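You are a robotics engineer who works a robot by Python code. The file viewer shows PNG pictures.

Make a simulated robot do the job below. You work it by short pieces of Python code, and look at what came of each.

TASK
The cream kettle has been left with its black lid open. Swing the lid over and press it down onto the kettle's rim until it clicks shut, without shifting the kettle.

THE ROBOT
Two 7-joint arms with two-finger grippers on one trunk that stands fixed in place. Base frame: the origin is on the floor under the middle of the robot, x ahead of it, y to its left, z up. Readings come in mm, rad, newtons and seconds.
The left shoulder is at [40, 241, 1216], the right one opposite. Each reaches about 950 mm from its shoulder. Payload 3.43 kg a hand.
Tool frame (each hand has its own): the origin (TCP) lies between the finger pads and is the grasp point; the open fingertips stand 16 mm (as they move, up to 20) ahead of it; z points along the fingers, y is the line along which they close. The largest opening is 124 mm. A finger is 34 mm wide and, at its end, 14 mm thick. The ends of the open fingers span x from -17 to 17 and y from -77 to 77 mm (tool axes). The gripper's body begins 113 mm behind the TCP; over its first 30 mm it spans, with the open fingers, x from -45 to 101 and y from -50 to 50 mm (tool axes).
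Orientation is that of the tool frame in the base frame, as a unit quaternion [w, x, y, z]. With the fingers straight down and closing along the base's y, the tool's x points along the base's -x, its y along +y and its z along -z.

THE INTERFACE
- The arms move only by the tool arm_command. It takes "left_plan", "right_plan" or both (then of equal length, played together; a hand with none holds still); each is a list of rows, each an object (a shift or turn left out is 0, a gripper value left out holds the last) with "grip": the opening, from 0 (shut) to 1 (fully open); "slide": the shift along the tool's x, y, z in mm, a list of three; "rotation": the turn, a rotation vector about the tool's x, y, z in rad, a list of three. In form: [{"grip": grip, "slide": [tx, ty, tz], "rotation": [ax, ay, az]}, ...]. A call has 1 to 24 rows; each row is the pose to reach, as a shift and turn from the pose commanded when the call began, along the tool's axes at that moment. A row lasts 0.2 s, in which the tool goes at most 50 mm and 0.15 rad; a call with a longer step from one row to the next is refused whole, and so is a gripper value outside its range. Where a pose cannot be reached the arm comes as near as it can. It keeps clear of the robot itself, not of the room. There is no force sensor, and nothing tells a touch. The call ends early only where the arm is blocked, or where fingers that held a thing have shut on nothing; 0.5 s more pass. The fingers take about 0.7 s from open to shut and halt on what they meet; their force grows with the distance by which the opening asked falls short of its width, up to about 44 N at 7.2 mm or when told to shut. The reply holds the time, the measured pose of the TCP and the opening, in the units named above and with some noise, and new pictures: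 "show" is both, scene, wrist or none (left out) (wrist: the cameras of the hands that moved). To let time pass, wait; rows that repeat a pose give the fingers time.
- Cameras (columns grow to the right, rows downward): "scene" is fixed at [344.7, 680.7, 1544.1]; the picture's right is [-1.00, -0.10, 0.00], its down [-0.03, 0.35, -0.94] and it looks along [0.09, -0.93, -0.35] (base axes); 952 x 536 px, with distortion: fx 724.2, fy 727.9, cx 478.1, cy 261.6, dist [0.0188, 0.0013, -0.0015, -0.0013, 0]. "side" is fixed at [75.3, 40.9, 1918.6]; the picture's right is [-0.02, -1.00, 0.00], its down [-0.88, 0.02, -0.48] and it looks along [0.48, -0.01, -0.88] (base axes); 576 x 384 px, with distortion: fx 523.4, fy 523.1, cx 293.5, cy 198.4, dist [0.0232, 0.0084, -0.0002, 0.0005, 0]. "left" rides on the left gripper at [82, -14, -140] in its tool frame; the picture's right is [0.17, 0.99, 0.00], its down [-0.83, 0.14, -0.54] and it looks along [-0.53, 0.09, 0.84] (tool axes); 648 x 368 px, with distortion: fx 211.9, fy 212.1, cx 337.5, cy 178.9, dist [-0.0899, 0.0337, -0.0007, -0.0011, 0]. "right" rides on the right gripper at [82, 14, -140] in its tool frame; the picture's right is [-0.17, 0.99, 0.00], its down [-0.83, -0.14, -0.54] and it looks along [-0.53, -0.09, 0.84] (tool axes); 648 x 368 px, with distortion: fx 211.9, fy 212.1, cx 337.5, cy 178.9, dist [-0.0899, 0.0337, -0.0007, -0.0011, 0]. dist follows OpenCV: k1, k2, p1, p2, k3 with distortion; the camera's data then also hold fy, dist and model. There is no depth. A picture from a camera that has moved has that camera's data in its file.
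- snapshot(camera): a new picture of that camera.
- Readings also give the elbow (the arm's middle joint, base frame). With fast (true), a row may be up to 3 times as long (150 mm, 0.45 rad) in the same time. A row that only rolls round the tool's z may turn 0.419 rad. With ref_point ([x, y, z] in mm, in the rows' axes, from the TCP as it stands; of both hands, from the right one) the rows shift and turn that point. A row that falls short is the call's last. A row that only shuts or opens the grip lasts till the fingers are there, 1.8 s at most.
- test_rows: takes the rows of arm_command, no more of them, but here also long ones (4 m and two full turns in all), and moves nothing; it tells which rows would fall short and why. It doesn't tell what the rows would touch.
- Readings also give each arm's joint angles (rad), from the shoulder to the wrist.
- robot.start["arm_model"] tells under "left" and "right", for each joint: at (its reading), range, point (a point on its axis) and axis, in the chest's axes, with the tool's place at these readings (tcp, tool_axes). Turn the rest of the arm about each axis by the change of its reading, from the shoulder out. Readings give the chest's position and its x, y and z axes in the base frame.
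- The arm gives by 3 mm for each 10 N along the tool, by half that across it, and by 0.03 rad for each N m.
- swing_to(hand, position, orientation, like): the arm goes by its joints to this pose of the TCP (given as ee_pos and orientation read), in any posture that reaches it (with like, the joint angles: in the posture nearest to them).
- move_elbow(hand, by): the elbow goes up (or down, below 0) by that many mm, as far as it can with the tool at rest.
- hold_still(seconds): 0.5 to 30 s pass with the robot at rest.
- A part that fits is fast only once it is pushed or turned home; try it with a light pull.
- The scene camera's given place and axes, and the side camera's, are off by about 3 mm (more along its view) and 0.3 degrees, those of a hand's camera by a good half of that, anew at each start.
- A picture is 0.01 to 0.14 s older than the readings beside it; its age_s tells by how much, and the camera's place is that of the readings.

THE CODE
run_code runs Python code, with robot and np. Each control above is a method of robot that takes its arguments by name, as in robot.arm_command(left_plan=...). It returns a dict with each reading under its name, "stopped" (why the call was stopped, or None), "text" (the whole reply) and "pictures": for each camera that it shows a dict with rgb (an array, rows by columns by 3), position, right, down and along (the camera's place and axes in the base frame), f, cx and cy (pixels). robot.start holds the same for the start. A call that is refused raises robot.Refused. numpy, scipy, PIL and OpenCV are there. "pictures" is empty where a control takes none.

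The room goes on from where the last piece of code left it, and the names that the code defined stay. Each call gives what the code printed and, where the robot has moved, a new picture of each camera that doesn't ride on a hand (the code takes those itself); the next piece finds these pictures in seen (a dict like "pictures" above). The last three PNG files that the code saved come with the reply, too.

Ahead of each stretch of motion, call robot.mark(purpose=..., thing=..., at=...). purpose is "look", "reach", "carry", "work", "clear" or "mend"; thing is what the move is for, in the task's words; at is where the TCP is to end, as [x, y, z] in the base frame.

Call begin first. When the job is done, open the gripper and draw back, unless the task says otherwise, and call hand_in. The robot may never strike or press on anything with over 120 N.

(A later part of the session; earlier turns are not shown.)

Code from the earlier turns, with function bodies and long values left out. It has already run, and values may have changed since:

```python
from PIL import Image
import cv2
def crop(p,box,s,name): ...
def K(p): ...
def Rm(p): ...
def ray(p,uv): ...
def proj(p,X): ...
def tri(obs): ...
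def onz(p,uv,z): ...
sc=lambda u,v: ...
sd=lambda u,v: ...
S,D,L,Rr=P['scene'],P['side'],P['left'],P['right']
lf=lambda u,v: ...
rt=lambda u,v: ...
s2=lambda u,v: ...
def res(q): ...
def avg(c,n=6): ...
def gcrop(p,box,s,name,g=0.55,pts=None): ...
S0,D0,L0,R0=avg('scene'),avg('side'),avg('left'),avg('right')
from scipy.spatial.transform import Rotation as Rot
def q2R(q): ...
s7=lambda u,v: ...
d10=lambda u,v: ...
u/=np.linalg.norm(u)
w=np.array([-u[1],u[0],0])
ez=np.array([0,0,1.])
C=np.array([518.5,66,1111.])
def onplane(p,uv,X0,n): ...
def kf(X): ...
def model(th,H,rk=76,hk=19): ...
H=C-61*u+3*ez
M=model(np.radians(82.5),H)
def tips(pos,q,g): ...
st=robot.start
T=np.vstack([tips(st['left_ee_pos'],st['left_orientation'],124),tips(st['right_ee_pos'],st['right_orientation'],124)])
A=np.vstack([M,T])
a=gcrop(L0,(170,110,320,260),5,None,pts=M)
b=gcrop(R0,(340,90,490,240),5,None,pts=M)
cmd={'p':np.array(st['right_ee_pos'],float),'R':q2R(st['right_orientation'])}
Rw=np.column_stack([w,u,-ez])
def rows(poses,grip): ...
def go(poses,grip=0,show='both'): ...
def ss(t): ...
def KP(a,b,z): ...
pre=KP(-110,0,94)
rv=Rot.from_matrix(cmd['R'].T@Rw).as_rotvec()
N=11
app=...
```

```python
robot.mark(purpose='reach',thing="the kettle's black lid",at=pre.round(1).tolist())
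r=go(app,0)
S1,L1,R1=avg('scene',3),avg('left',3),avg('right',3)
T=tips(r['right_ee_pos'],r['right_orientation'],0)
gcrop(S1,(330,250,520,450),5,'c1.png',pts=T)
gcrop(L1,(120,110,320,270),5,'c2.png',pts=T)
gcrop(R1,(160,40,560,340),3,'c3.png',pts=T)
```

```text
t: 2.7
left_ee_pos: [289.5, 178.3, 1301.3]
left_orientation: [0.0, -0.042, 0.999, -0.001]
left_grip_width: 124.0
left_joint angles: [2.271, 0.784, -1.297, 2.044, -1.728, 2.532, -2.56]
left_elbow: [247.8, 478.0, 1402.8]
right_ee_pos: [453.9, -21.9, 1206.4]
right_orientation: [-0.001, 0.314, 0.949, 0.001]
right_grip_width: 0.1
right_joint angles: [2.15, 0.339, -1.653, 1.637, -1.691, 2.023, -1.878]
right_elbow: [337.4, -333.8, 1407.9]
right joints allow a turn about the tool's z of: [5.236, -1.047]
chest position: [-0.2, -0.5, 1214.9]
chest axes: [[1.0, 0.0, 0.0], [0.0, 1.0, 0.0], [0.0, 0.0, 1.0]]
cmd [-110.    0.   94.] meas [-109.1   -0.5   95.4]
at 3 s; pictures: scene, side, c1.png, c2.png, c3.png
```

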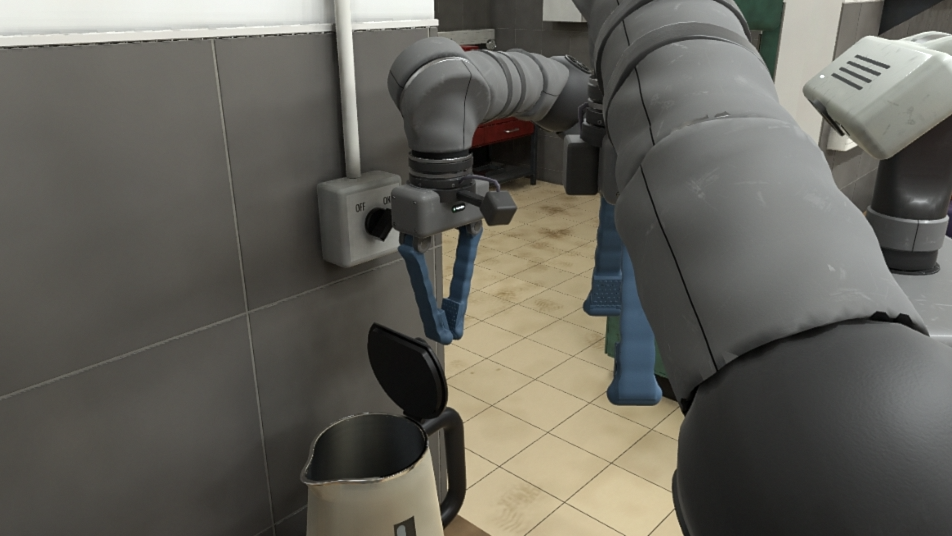

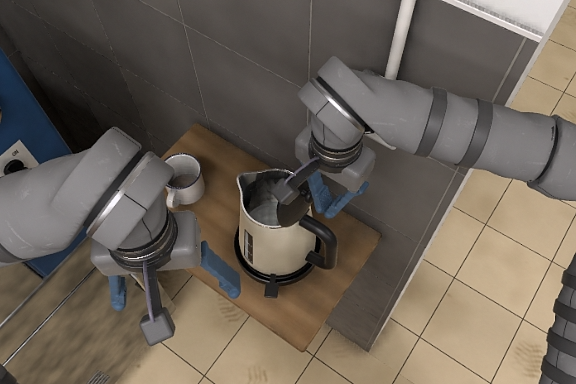

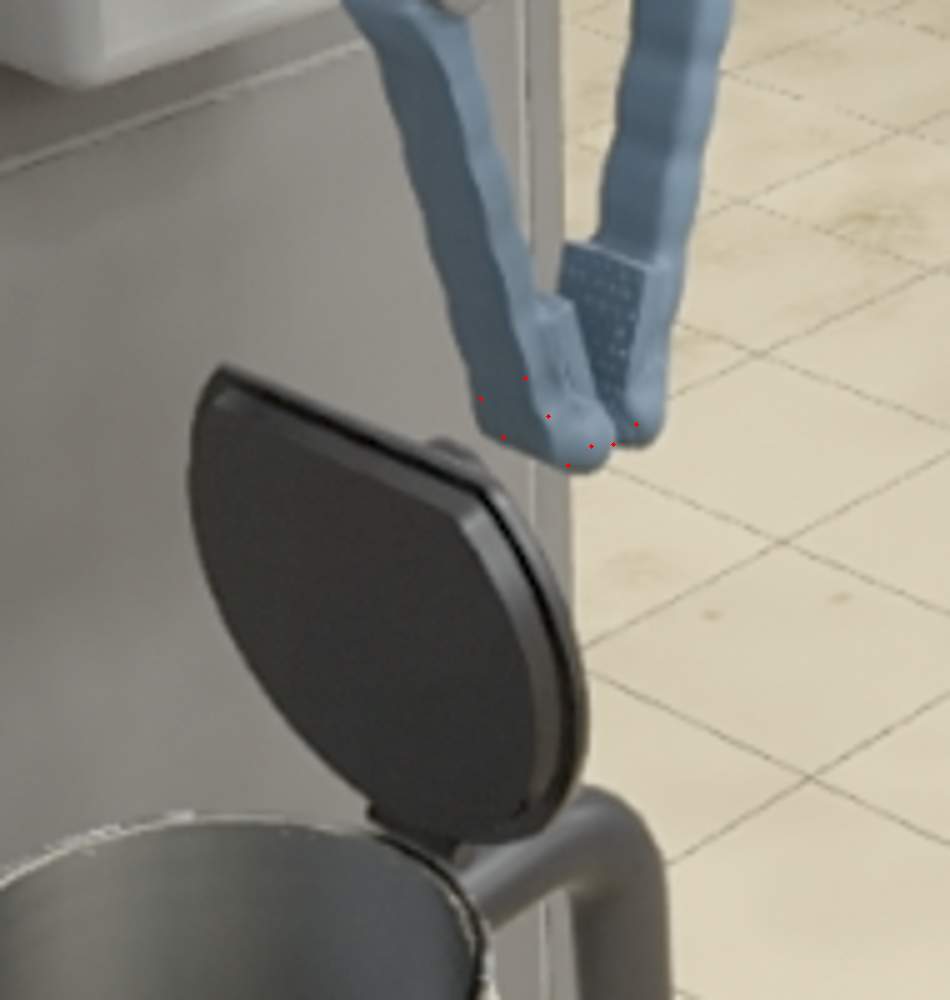

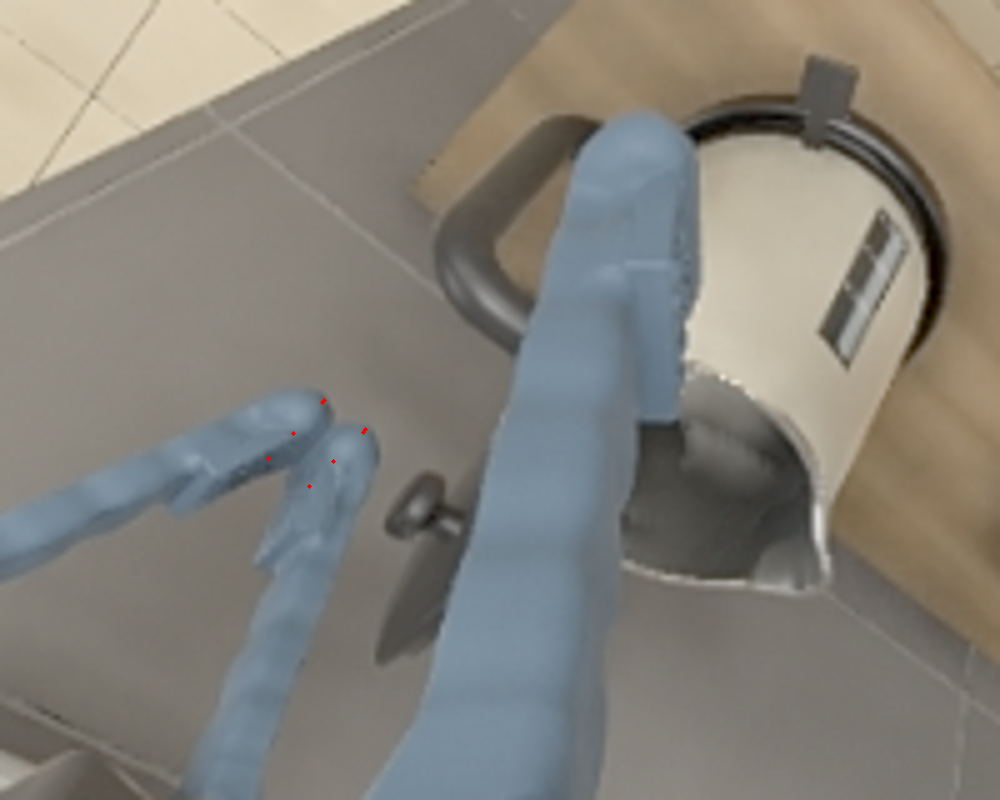

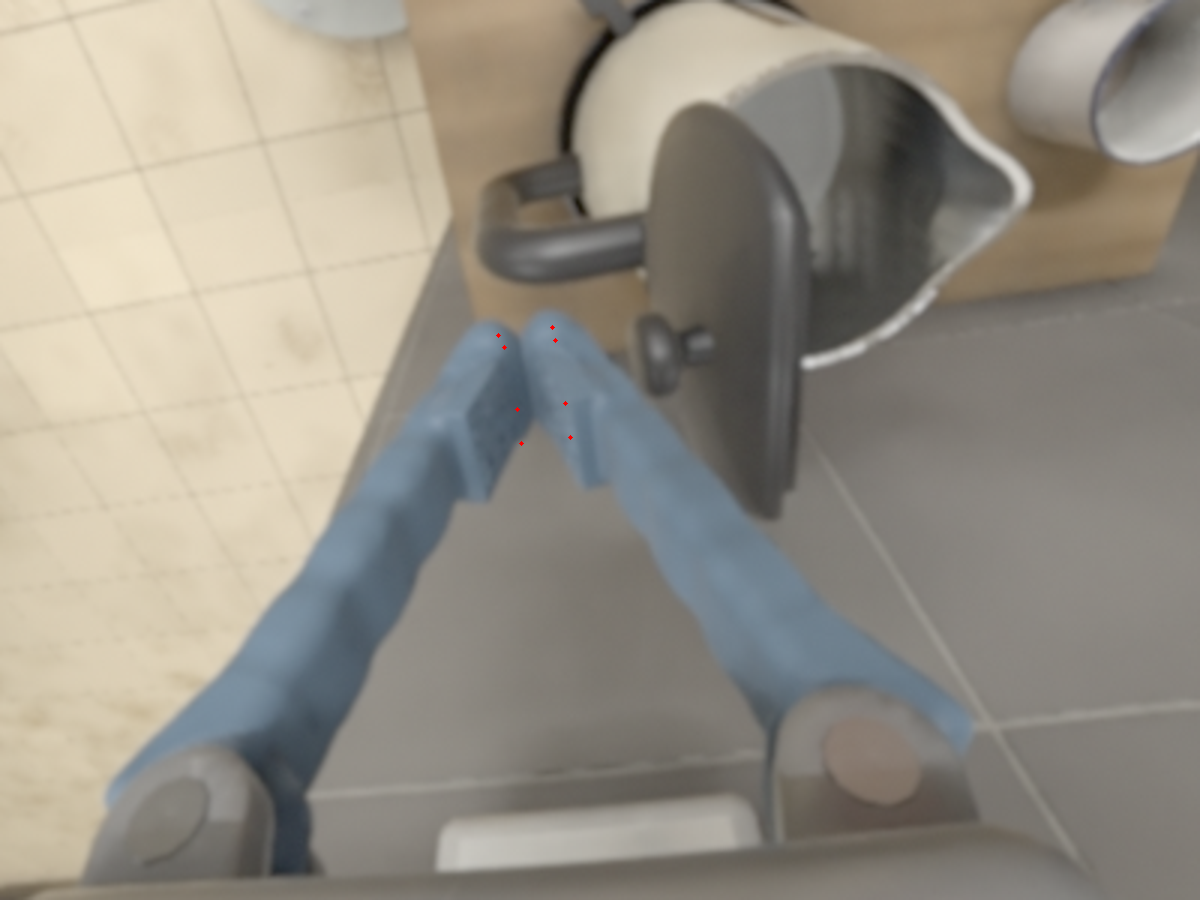

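```python
r3=lambda a,b:(160+(a+.5)/3-.5,40+(b+.5)/3-.5)
l5=lambda a,b:(120+(a+.5)/5-.5,110+(b+.5)/5-.5)
for n,o in [('knob head',[(R1,r3(657,354)),(L1,l5(415,506))]),
 ('knob head3',[(R1,r3(657,354)),(L1,l5(415,506)),(D,d10(503,463)),(Rr,rt(375,482))]),
 ('foot',[(R1,r3(708,344)),(L,lf(248,692)),(D,d10(432,428))]),
 ('spout',[(R1,r3(1026,186)),(L1,l5(826,583)),(S,sc(88,722)),(D,sd(168,218))]),
 ('corner wall',[(R1,r3(772,516)),(L1,l5(380,660)),(S,s7(175,90)),(D,d10(512,115))]),
 ('corner near',[(R1,r3(795,215)),(S,s7(540,257)),(D,d10(205,490))]),
 ]:
    X,e=tri(o);print(n,kf(X),e)
print(kf(onplane(R1,r3(657,354),C,w)),kf(onplane(R1,r3(1026,186),C,w)))
```

```text
knob head [-76.3   5.9  89. ] [array([ 0.2, -0. ]), array([-0.1, -0.1])]
knob head3 [-75.2  -1.3  80.4] [array([0.4, 2.8]), array([ 1. , -1.1]), array([1.2, 1.4]), array([1.3, 1. ])]
foot [-61.5   2.   83.5] [array([0.9, 1.7]), array([0.2, 0.2]), array([0. , 1.1])]
spout [78.9  2.6 -0.1] [array([1. , 2.8]), array([0.5, 0.7]), array([2.3, 1.5]), array([0.3, 1. ])]
corner wall [-49.1 -40.3 107.1] [array([2.4, 1.9]), array([ 1. , -0.1]), array([-1., -1.]), array([1.1, 2.1])]
corner near [-47.4  41.5 107. ] [array([2.7, 0.9]), array([-0.1, -0.1]), array([0.5, 1.1])]
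[-75.1  -0.   78. ] [ 90.3  -0.  -18.4]
at 3 s; pictures: none, as the robot has not moved
```

```python
Hk=np.array([-62.,3.])
def tcp_for(th):
    a=np.array([np.cos(th),np.sin(th)]);n=np.array([-np.sin(th),np.cos(th)])
    rad=75+9*ss((np.radians(60)-th)/np.radians(55))
    c=Hk+rad*a+(28.5+7)*n
    return np.array([c[0]-7,c[1]+9.5])
path=np.array([[-110,94]]+[tcp_for(t) for t in np.radians(np.linspace(84,4,81))])
s=np.r_[0,np.cumsum(np.linalg.norm(np.diff(path,axis=0),axis=1))]
N=18
v=np.minimum(1,np.minimum(np.arange(1,N+1)/3.5,np.arange(N,0,-1)/4.));sv=np.cumsum(v)/v.sum()*s[-1]
pts=np.c_[np.interp(sv,s,path[:,0]),np.interp(sv,s,path[:,1])];print(pts.round(1))
arc=[(KP(a-0.9,2*min(1,(i+1)/3),z-1.0),Rw) for i,(a,z) in enumerate(pts)]
robot.mark(purpose='work',thing="the kettle's black lid",at=arc[-1][0].round(1).tolist())
r=go(arc,0)
S2,L2,R2=avg('scene',3),avg('left',3),avg('right',3)
gcrop(S2,(290,340,480,520),5,'c1.png')
gcrop(L2,(150,110,350,270),5,'c2.png')
gcrop(R2,(160,40,560,340),3,'c3.png')
```

```text
[[-107.5   93.4]
 [-102.4   92.2]
 [ -94.9   91.3]
 [ -86.2   93.7]
 [ -77.2   95.1]
 [ -68.1   95.5]
 [ -59.1   94.9]
 [ -50.1   93.8]
 [ -41.2   92.1]
 [ -32.5   89.7]
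 [ -24.    86.5]
 [ -15.9   82.5]
 [  -8.2   77.6]
 [  -1.2   71.8]
 [   4.9   65.2]
 [   8.9   59.7]
 [  11.3   55.8]
 [  12.3   53.8]]
t: 6.7
left_ee_pos: [289.5, 178.3, 1301.3]
left_orientation: [0.0, -0.042, 0.999, -0.001]
left_grip_width: 124.0
left_joint angles: [2.271, 0.784, -1.297, 2.044, -1.728, 2.532, -2.56]
left_elbow: [247.8, 478.0, 1402.8]
right_ee_pos: [523.6, 77.3, 1164.9]
right_orientation: [0.0, 0.314, 0.949, 0.001]
right_grip_width: 0.1
right_joint angles: [2.049, 0.019, -1.723, 1.215, -1.719, 1.969, -1.983]
right_elbow: [367.8, -218.2, 1381.1]
right joints allow a turn about the tool's z of: [5.411, -0.873]
chest position: [-0.2, -0.5, 1214.9]
chest axes: [[1.0, 0.0, 0.0], [0.0, 1.0, 0.0], [0.0, 0.0, 1.0]]
cmd [11.4  2.  52.8] meas [12.1  2.6 53.9]
at 7 s; pictures: scene, side, c1.png, c2.png, c3.png
```

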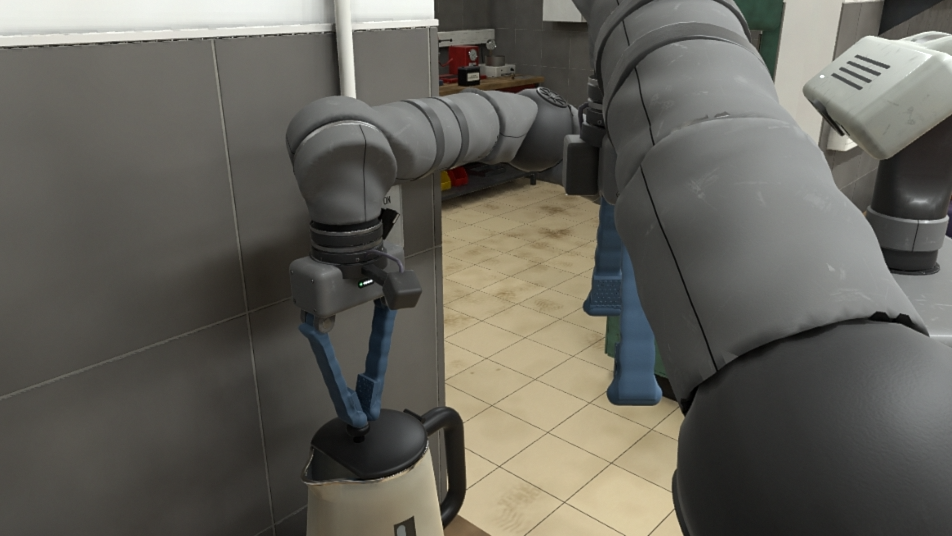

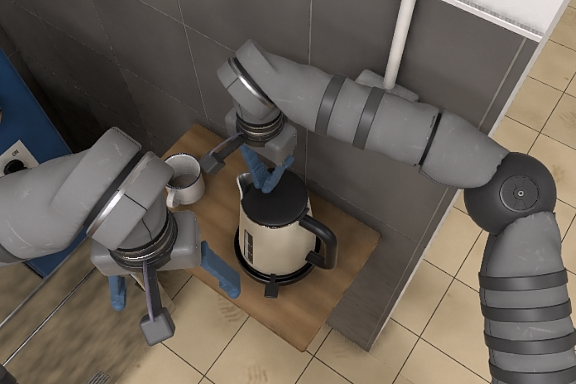

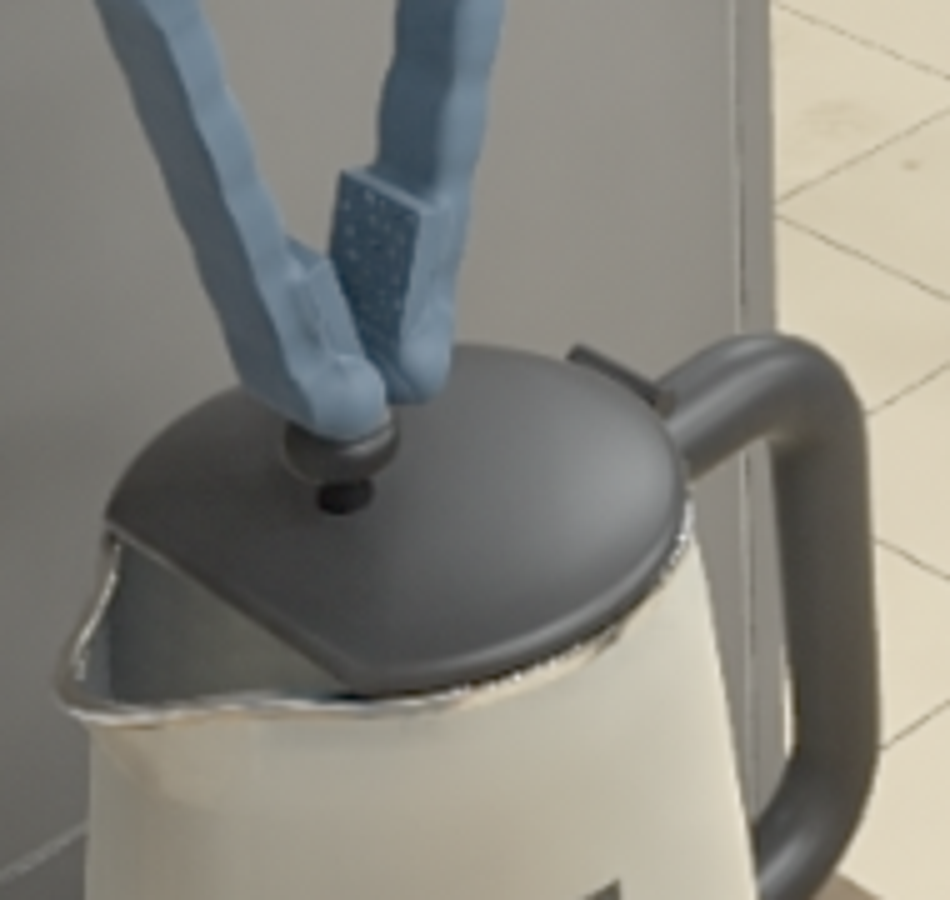

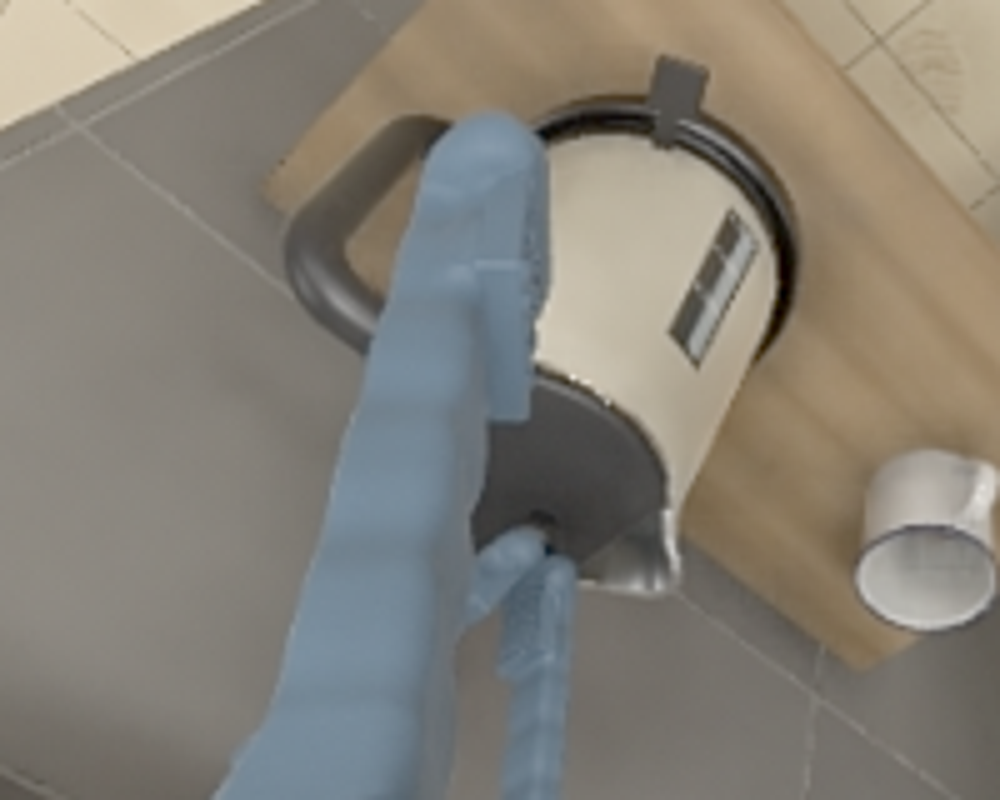

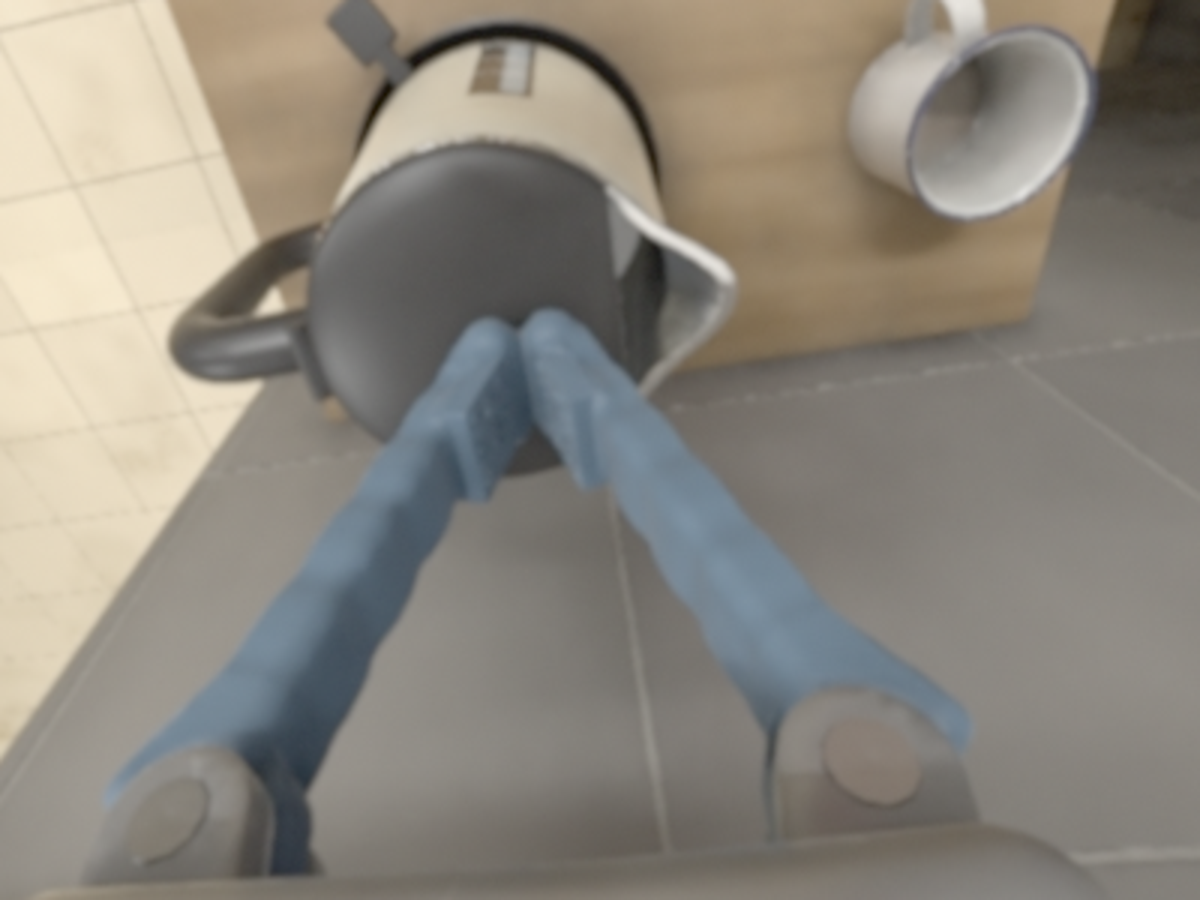

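```python
s5=lambda a,b:(290+(a+.5)/5-.5,340+(b+.5)/5-.5)
for ww in (0,2,4): print(ww,'knob',kf(onplane(S,s5(342,448),C+ww*w,w)),'foot',kf(onplane(S,s5(345,500),C+ww*w,w)),'hinge',kf(onplane(S,s5(620,378),C+ww*w,w)),'front edge',kf(onplane(S,s5(228,597),C+ww*w,w)))
T=tips(r['right_ee_pos'],r['right_orientation'],0)
gcrop(S2,(300,390,440,490),8,'c1.png',pts=T)
print(kf(tri([(S,s5(345,500)),(L2,(150+543.5/5-.5,110+521.5/5-.5))])[0]))
```

```text
0 knob [10.5  0.  22.5] foot [10.6  0.  10.4] hinge [-64.5   0.    3.3] front edge [40.2  0.   3.2]
2 knob [12.   2.  24.1] foot [12.1  2.  12.1] hinge [-62.7   2.    5. ] front edge [41.6  2.   4.9]
4 knob [13.5  4.  25.8] foot [13.6  4.  13.7] hinge [-60.9   4.    6.7] front edge [43.   4.   6.6]
[11.4 -0.4 12.2]
at 7 s; pictures: c1.png
```

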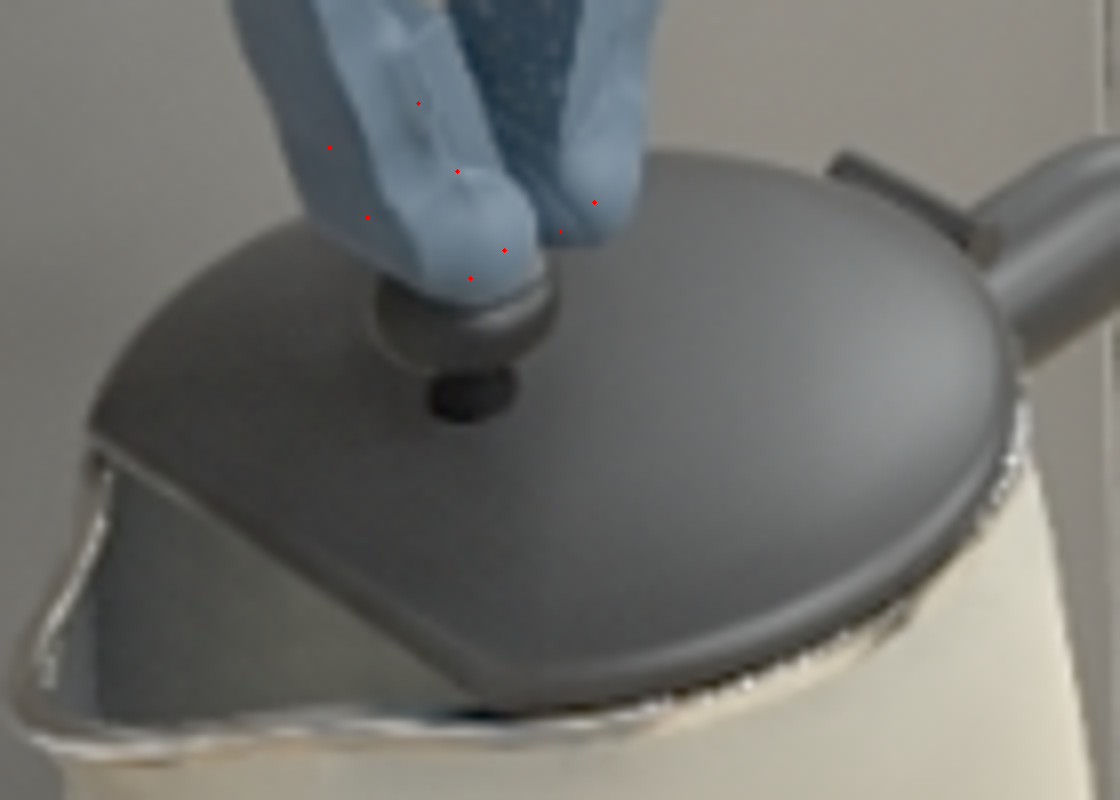

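```python
press=[(KP(a,1.2,z),Rw) for a,z in [(11.8,50),(12.1,47),(12.2,44.5),(12.2,42),(12.2,40),(12.2,38),(12.2,36.5)]]
robot.mark(purpose='work',thing="the kettle's black lid",at=press[-1][0].round(1).tolist())
r=go(press,0)
S3,L3,R3=avg('scene',3),avg('left',3),avg('right',3)
a=gcrop(S2,(300,400,440,490),7,None);b=gcrop(S3,(300,400,440,490),7,None)
Image.fromarray(np.vstack([a,b])).save('c1.png')
gcrop(L3,(150,110,350,270),5,'c2.png')
gcrop(R3,(160,40,560,340),3,'c3.png')
```

```text
t: 8.4
left_ee_pos: [288.3, 177.6, 1303.3]
left_orientation: [0.0, -0.042, 0.999, -0.001]
left_grip_width: 124.0
left_joint angles: [2.271, 0.784, -1.297, 2.044, -1.728, 2.532, -2.56]
left_elbow: [247.8, 478.0, 1402.8]
right_ee_pos: [524.6, 76.6, 1157.4]
right_orientation: [0.002, 0.314, 0.949, 0.004]
right_grip_width: 0.1
right_joint angles: [2.037, 0.026, -1.724, 1.225, -1.726, 1.951, -1.969]
right_elbow: [371.8, -217.1, 1376.8]
right joints allow a turn about the tool's z of: [5.411, -1.047]
chest position: [-0.8, -0.8, 1216.3]
chest axes: [[1.0, 0.0, 0.0006], [0.0, 1.0, 0.0001], [-0.0006, -0.0001, 1.0]]
cmd [12.2  1.2 36.5] meas [12.1  1.4 46.4]
at 8 s; pictures: scene, side, c1.png, c2.png, c3.png
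```

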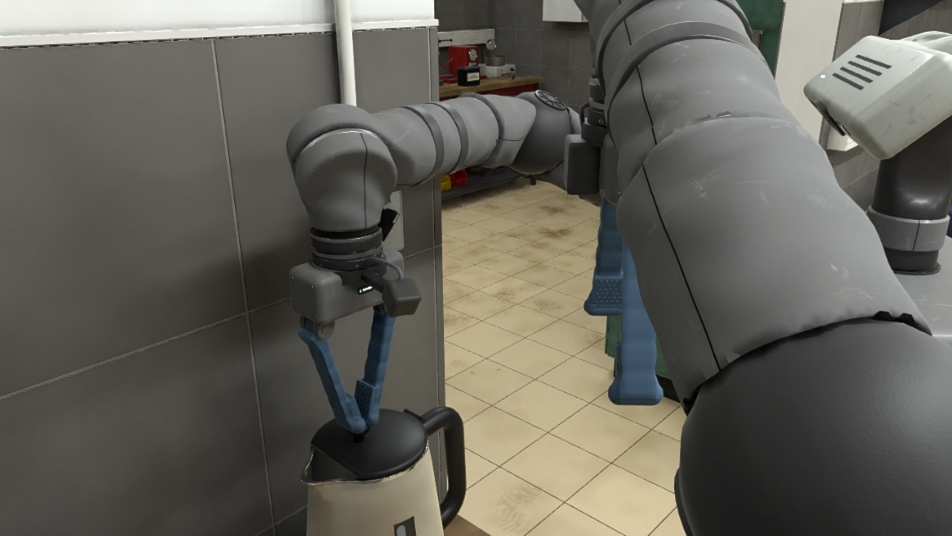

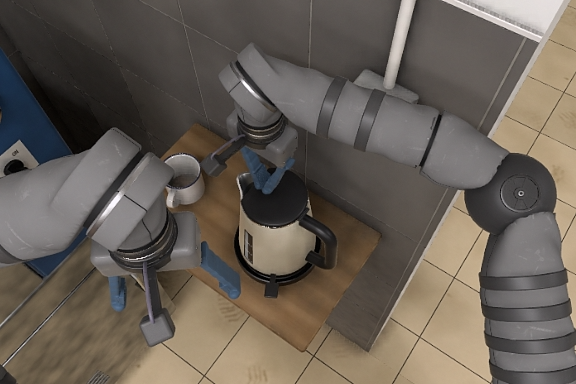

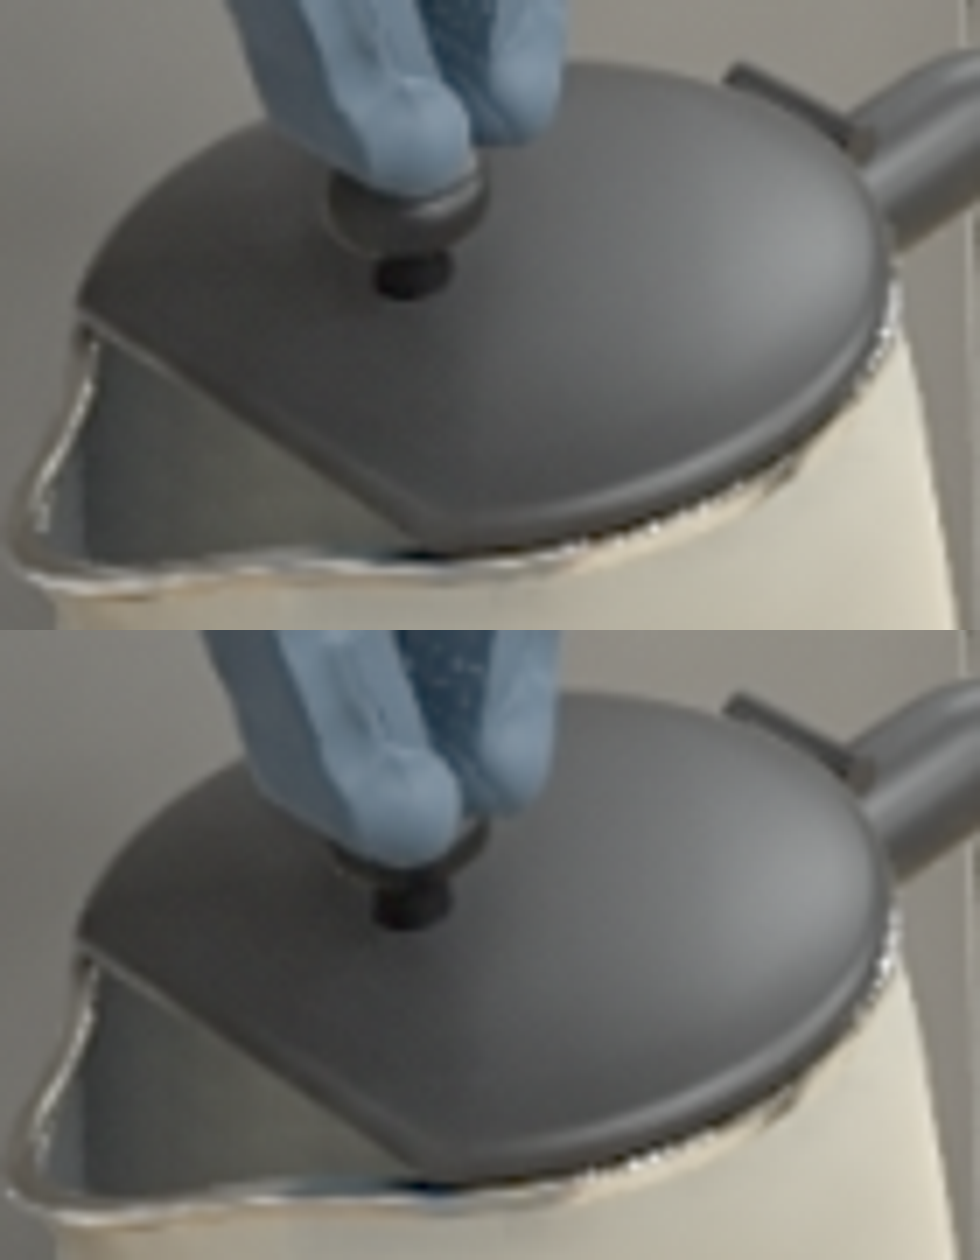

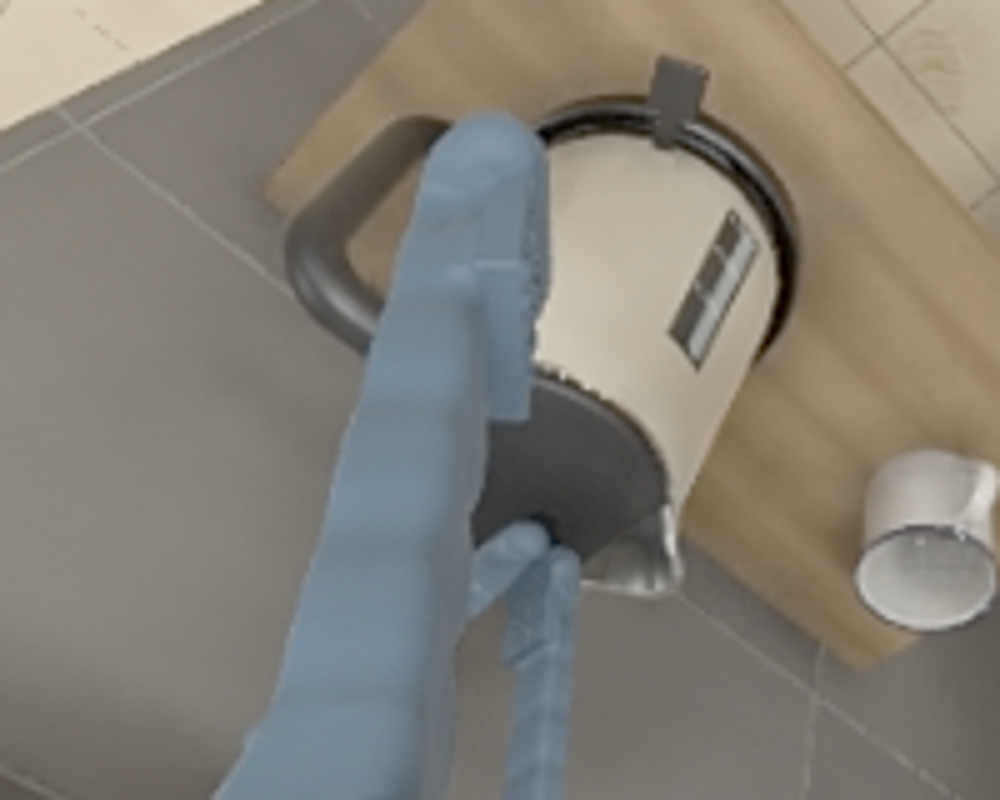

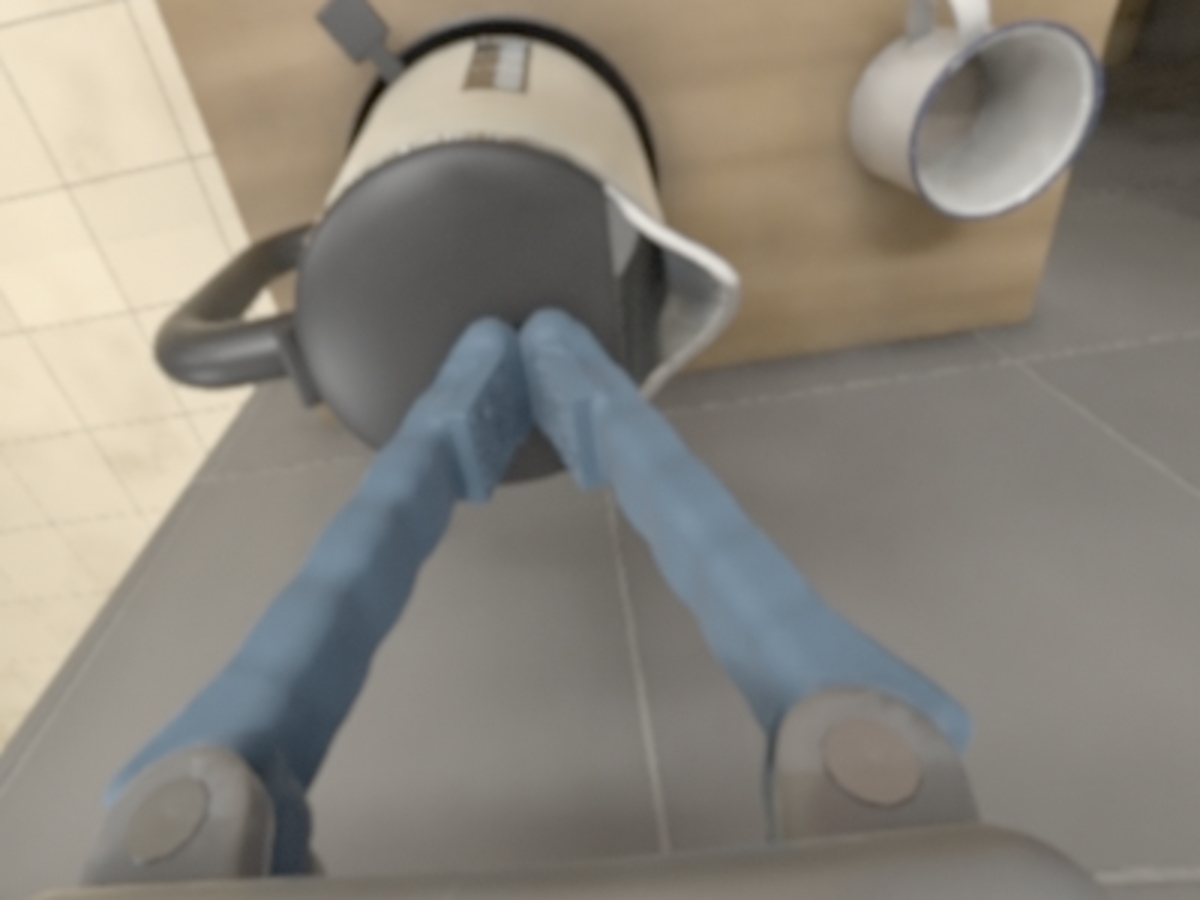

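```python
S3=avg('scene',10)
def g(p): return np.array(p['rgb'],np.float32).mean(2)
def shift(p,q,box):
    x0,y0,x1,y1=box
    a=g(p)[y0:y1,x0:x1];b=g(q)[y0:y1,x0:x1]
    W=np.eye(2,3,dtype=np.float32)
    cc,W=cv2.findTransformECC(a,b,W,cv2.MOTION_TRANSLATION,(3,100,1e-6),None,1);return W[:,2].round(2),round(cc,3)
for n,b in [('lid far corner',(305,428,325,446)),('front edge',(322,450,352,472)),('spout',(298,468,318,490)),('handle',(435,402,468,440)),('gauge',(388,512,420,535))]:
    print(n,shift(S2,S3,b))
for n,b in [('spout',(298,472,318,490)),('handle',(448,420,470,500)),('gauge',(388,512,420,535))]:
    print('vs start',n,shift(S0,S3,b))
gcrop(S3,(345,445,435,495),13,'c1.png',0.5)
a=gcrop(S0,(298,425,338,490),14,None,0.5);b=gcrop(S3,(298,425,338,490),14,None,0.5)
Image.fromarray(np.hstack([a,b])).save('c2.png')
gcrop(S0,(345,445,435,495),13,'c3.png',0.5)
```

```text
lid far corner (array([-0.1 ,  0.28], dtype=float32), 0.99)
front edge (array([-0.16,  0.01], dtype=float32), 0.986)
spout (array([0.36, 0.38], dtype=float32), 0.912)
handle (array([-0.02,  0.03], dtype=float32), 1.0)
gauge (array([-0.04,  0.08], dtype=float32), 0.998)
vs start spout (array([1.13, 0.66], dtype=float32), 0.829)
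vs start handle (array([-0.03,  0.02], dtype=float32), 1.0)
vs start gauge (array([-0.05,  0.08], dtype=float32), 0.998)
at 8 s; pictures: c1.png, c2.png, c3.png
```

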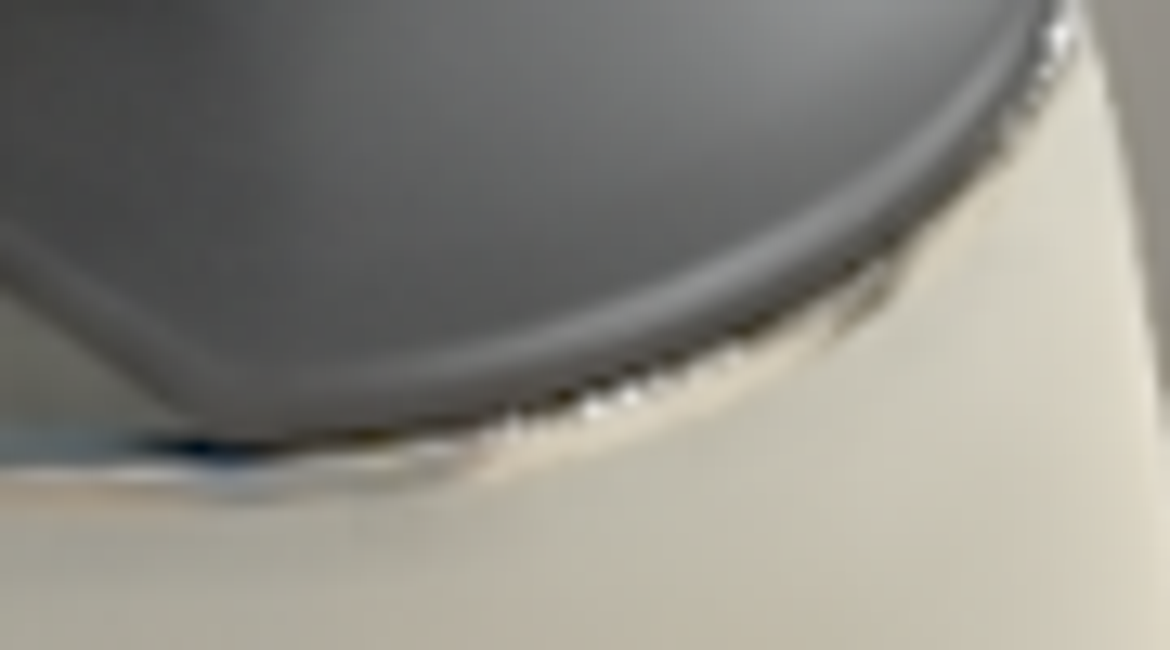

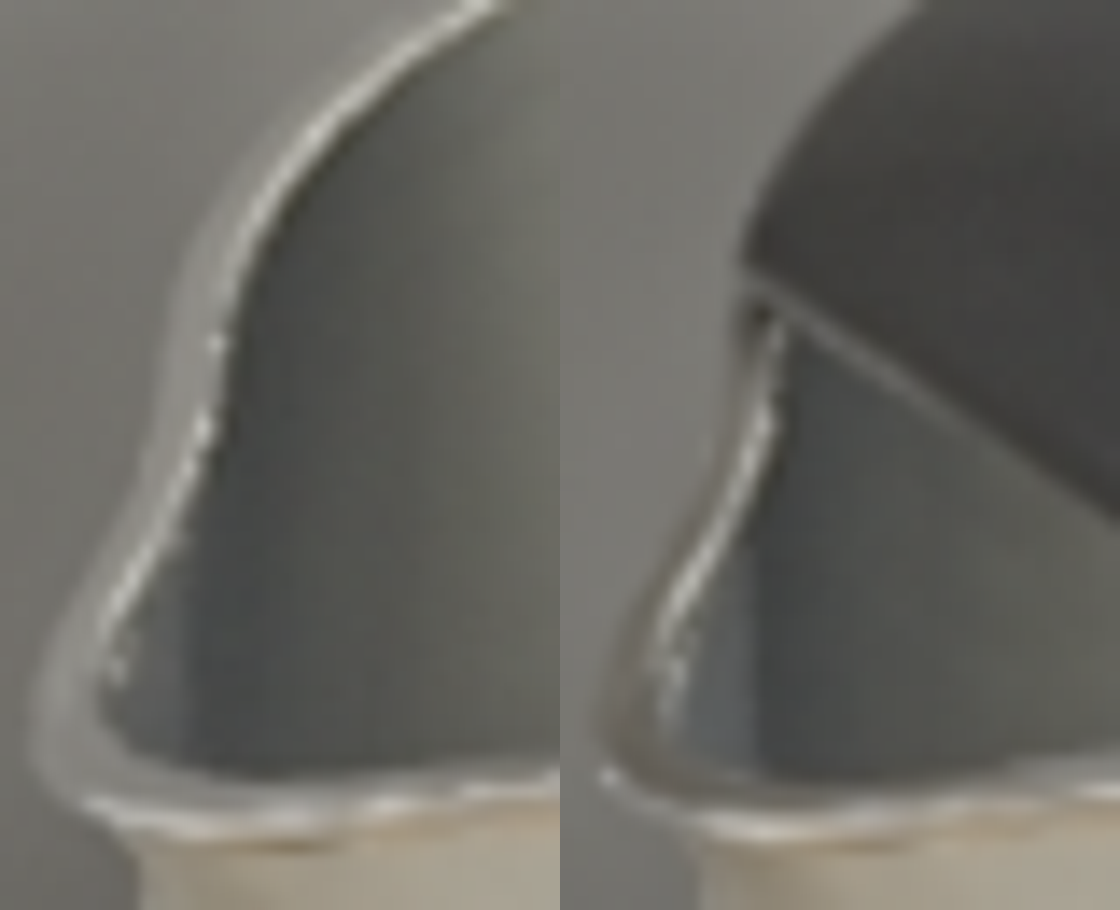

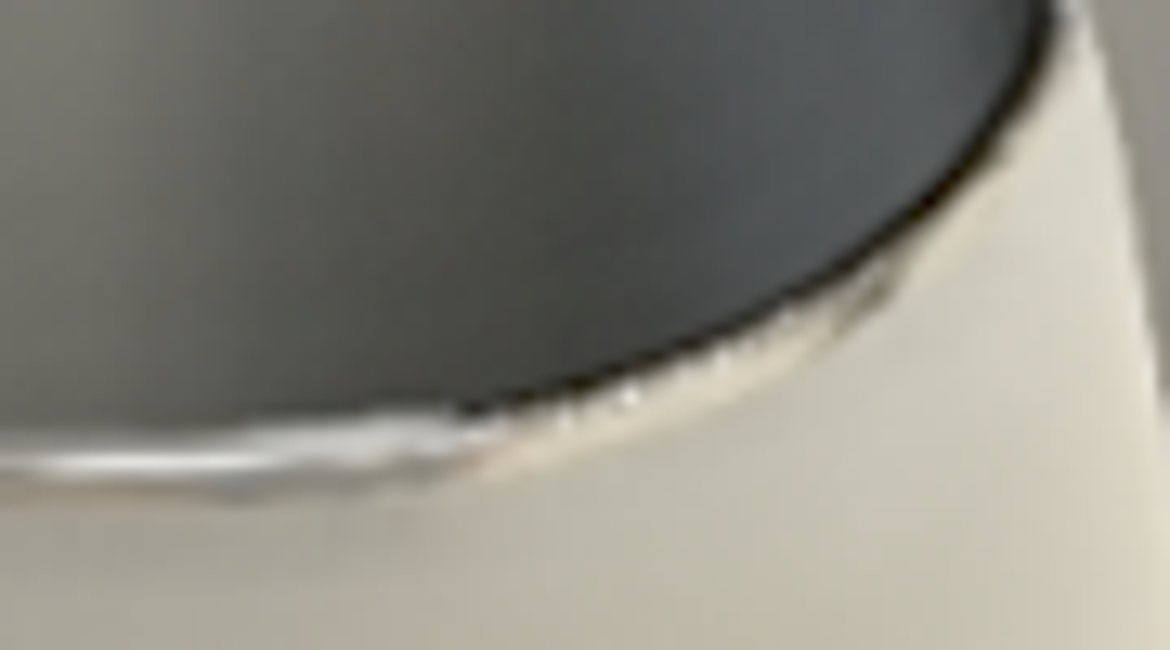

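```python
p0=cmd['p'].copy();p1=KP(-15,15,175)
N=9
poses=[]
for i in range(1,N+1):
    t=ss(i/N);h=ss((i/N-0.3)/0.7)
    poses.append((np.r_[p0[:2]+(p1-p0)[:2]*h,p0[2]+(p1-p0)[2]*t],Rw))
rw=rows(poses,0)
for i,x in enumerate(rw): x['grip']=0 if i<3 else 1
robot.mark(purpose='clear',thing="the kettle's black lid",at=p1.round(1).tolist())
r=robot.arm_command(right_plan=rw,show='both');print(r['text'])
S4,D4,R4=avg('scene',6),avg('side',6),avg('right',3)
for n,b in [('lid far corner',(305,428,325,446)),('front edge',(322,450,352,472)),('near edge',(350,462,410,484))]:
    print(n,shift(S3,S4,b))
for n,b in [('handle',(448,420,470,500)),('gauge',(388,512,420,535)),('switch',(360,200,402,245))]:
    print('vs start',n,shift(S0,S4,b))
print('mug',shift(D0,D4,(172,150,208,205)),'base',shift(D0,D4,(245,262,310,300)))
gcrop(S4,(290,390,480,520),6,'c1.png')
gcrop(R4,(160,20,560,320),3,'c2.png')
```

```text
t: 10.7
left_ee_pos: [288.9, 178.1, 1301.6]
left_orientation: [0.0, -0.042, 0.999, -0.001]
left_grip_width: 124.0
left_joint angles: [2.271, 0.784, -1.297, 2.044, -1.728, 2.532, -2.56]
left_elbow: [247.8, 478.0, 1402.8]
right_ee_pos: [497.7, 63.3, 1287.0]
right_orientation: [0.001, 0.314, 0.949, 0.004]
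right_grip_width: 123.8
right_joint angles: [2.269, 0.002, -1.74, 1.075, -1.651, 2.192, -2.196]
right_elbow: [324.1, -211.9, 1446.1]
right joints allow a turn about the tool's z of: [5.585, -0.698]
chest position: [-0.1, 0.2, 1216.1]
chest axes: [[1.0, 0.0, 0.0], [0.0, 1.0, 0.0], [0.0, 0.0, 1.0]]
lid far corner (array([-0.08,  0.12], dtype=float32), 0.995)
front edge (array([0.24, 0.05], dtype=float32), 0.96)
near edge (array([ 2.37, -0.86], dtype=float32), 0.959)
vs start handle (array([-0.01,  0.01], dtype=float32), 1.0)
vs start gauge (array([-0.03,  0.02], dtype=float32), 1.0)
vs start switch (array([-0.08,  0.01], dtype=float32), 0.993)
mug (array([0.01, 0.01], dtype=float32), 1.0) base (array([-0.02, -0.  ], dtype=float32), 1.0)
at 11 s; pictures: scene, side, c1.png, c2.png
```

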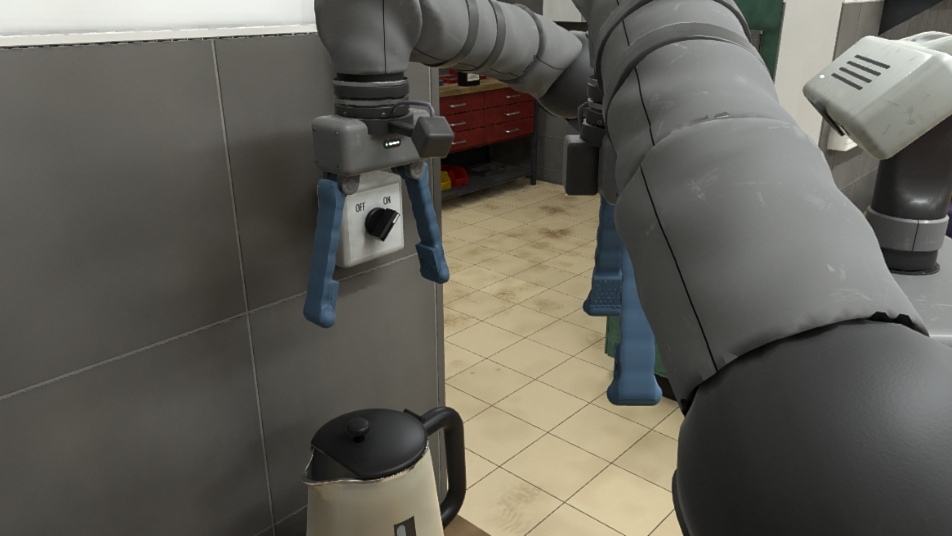

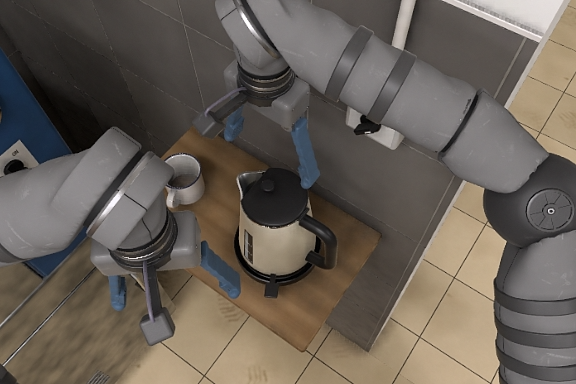

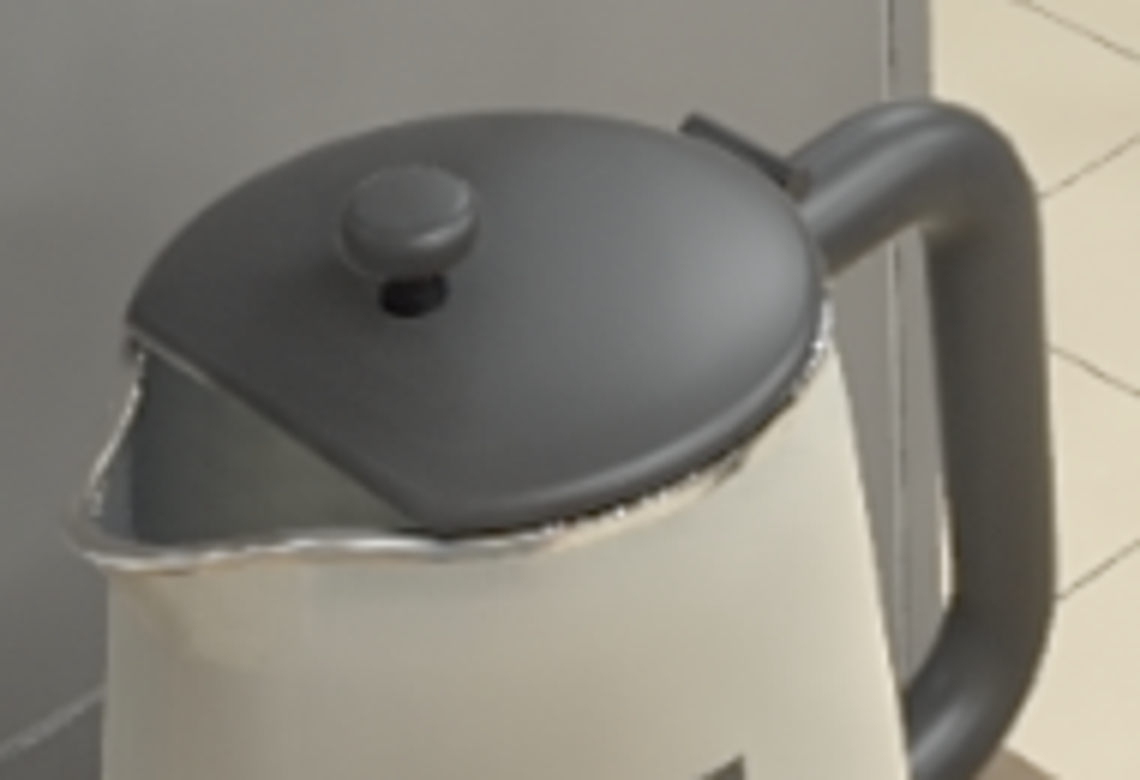

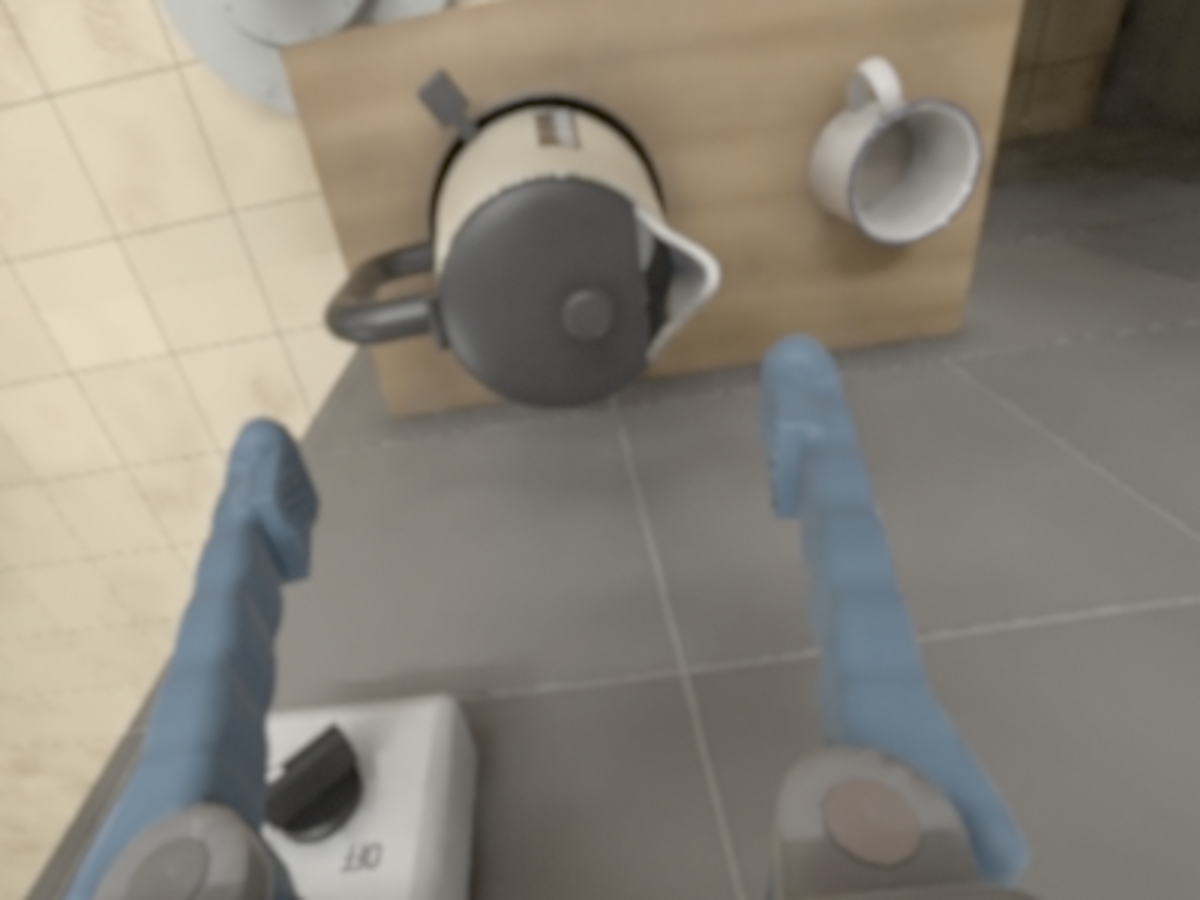

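Request:
hand_in()

```text
Handed in.
```

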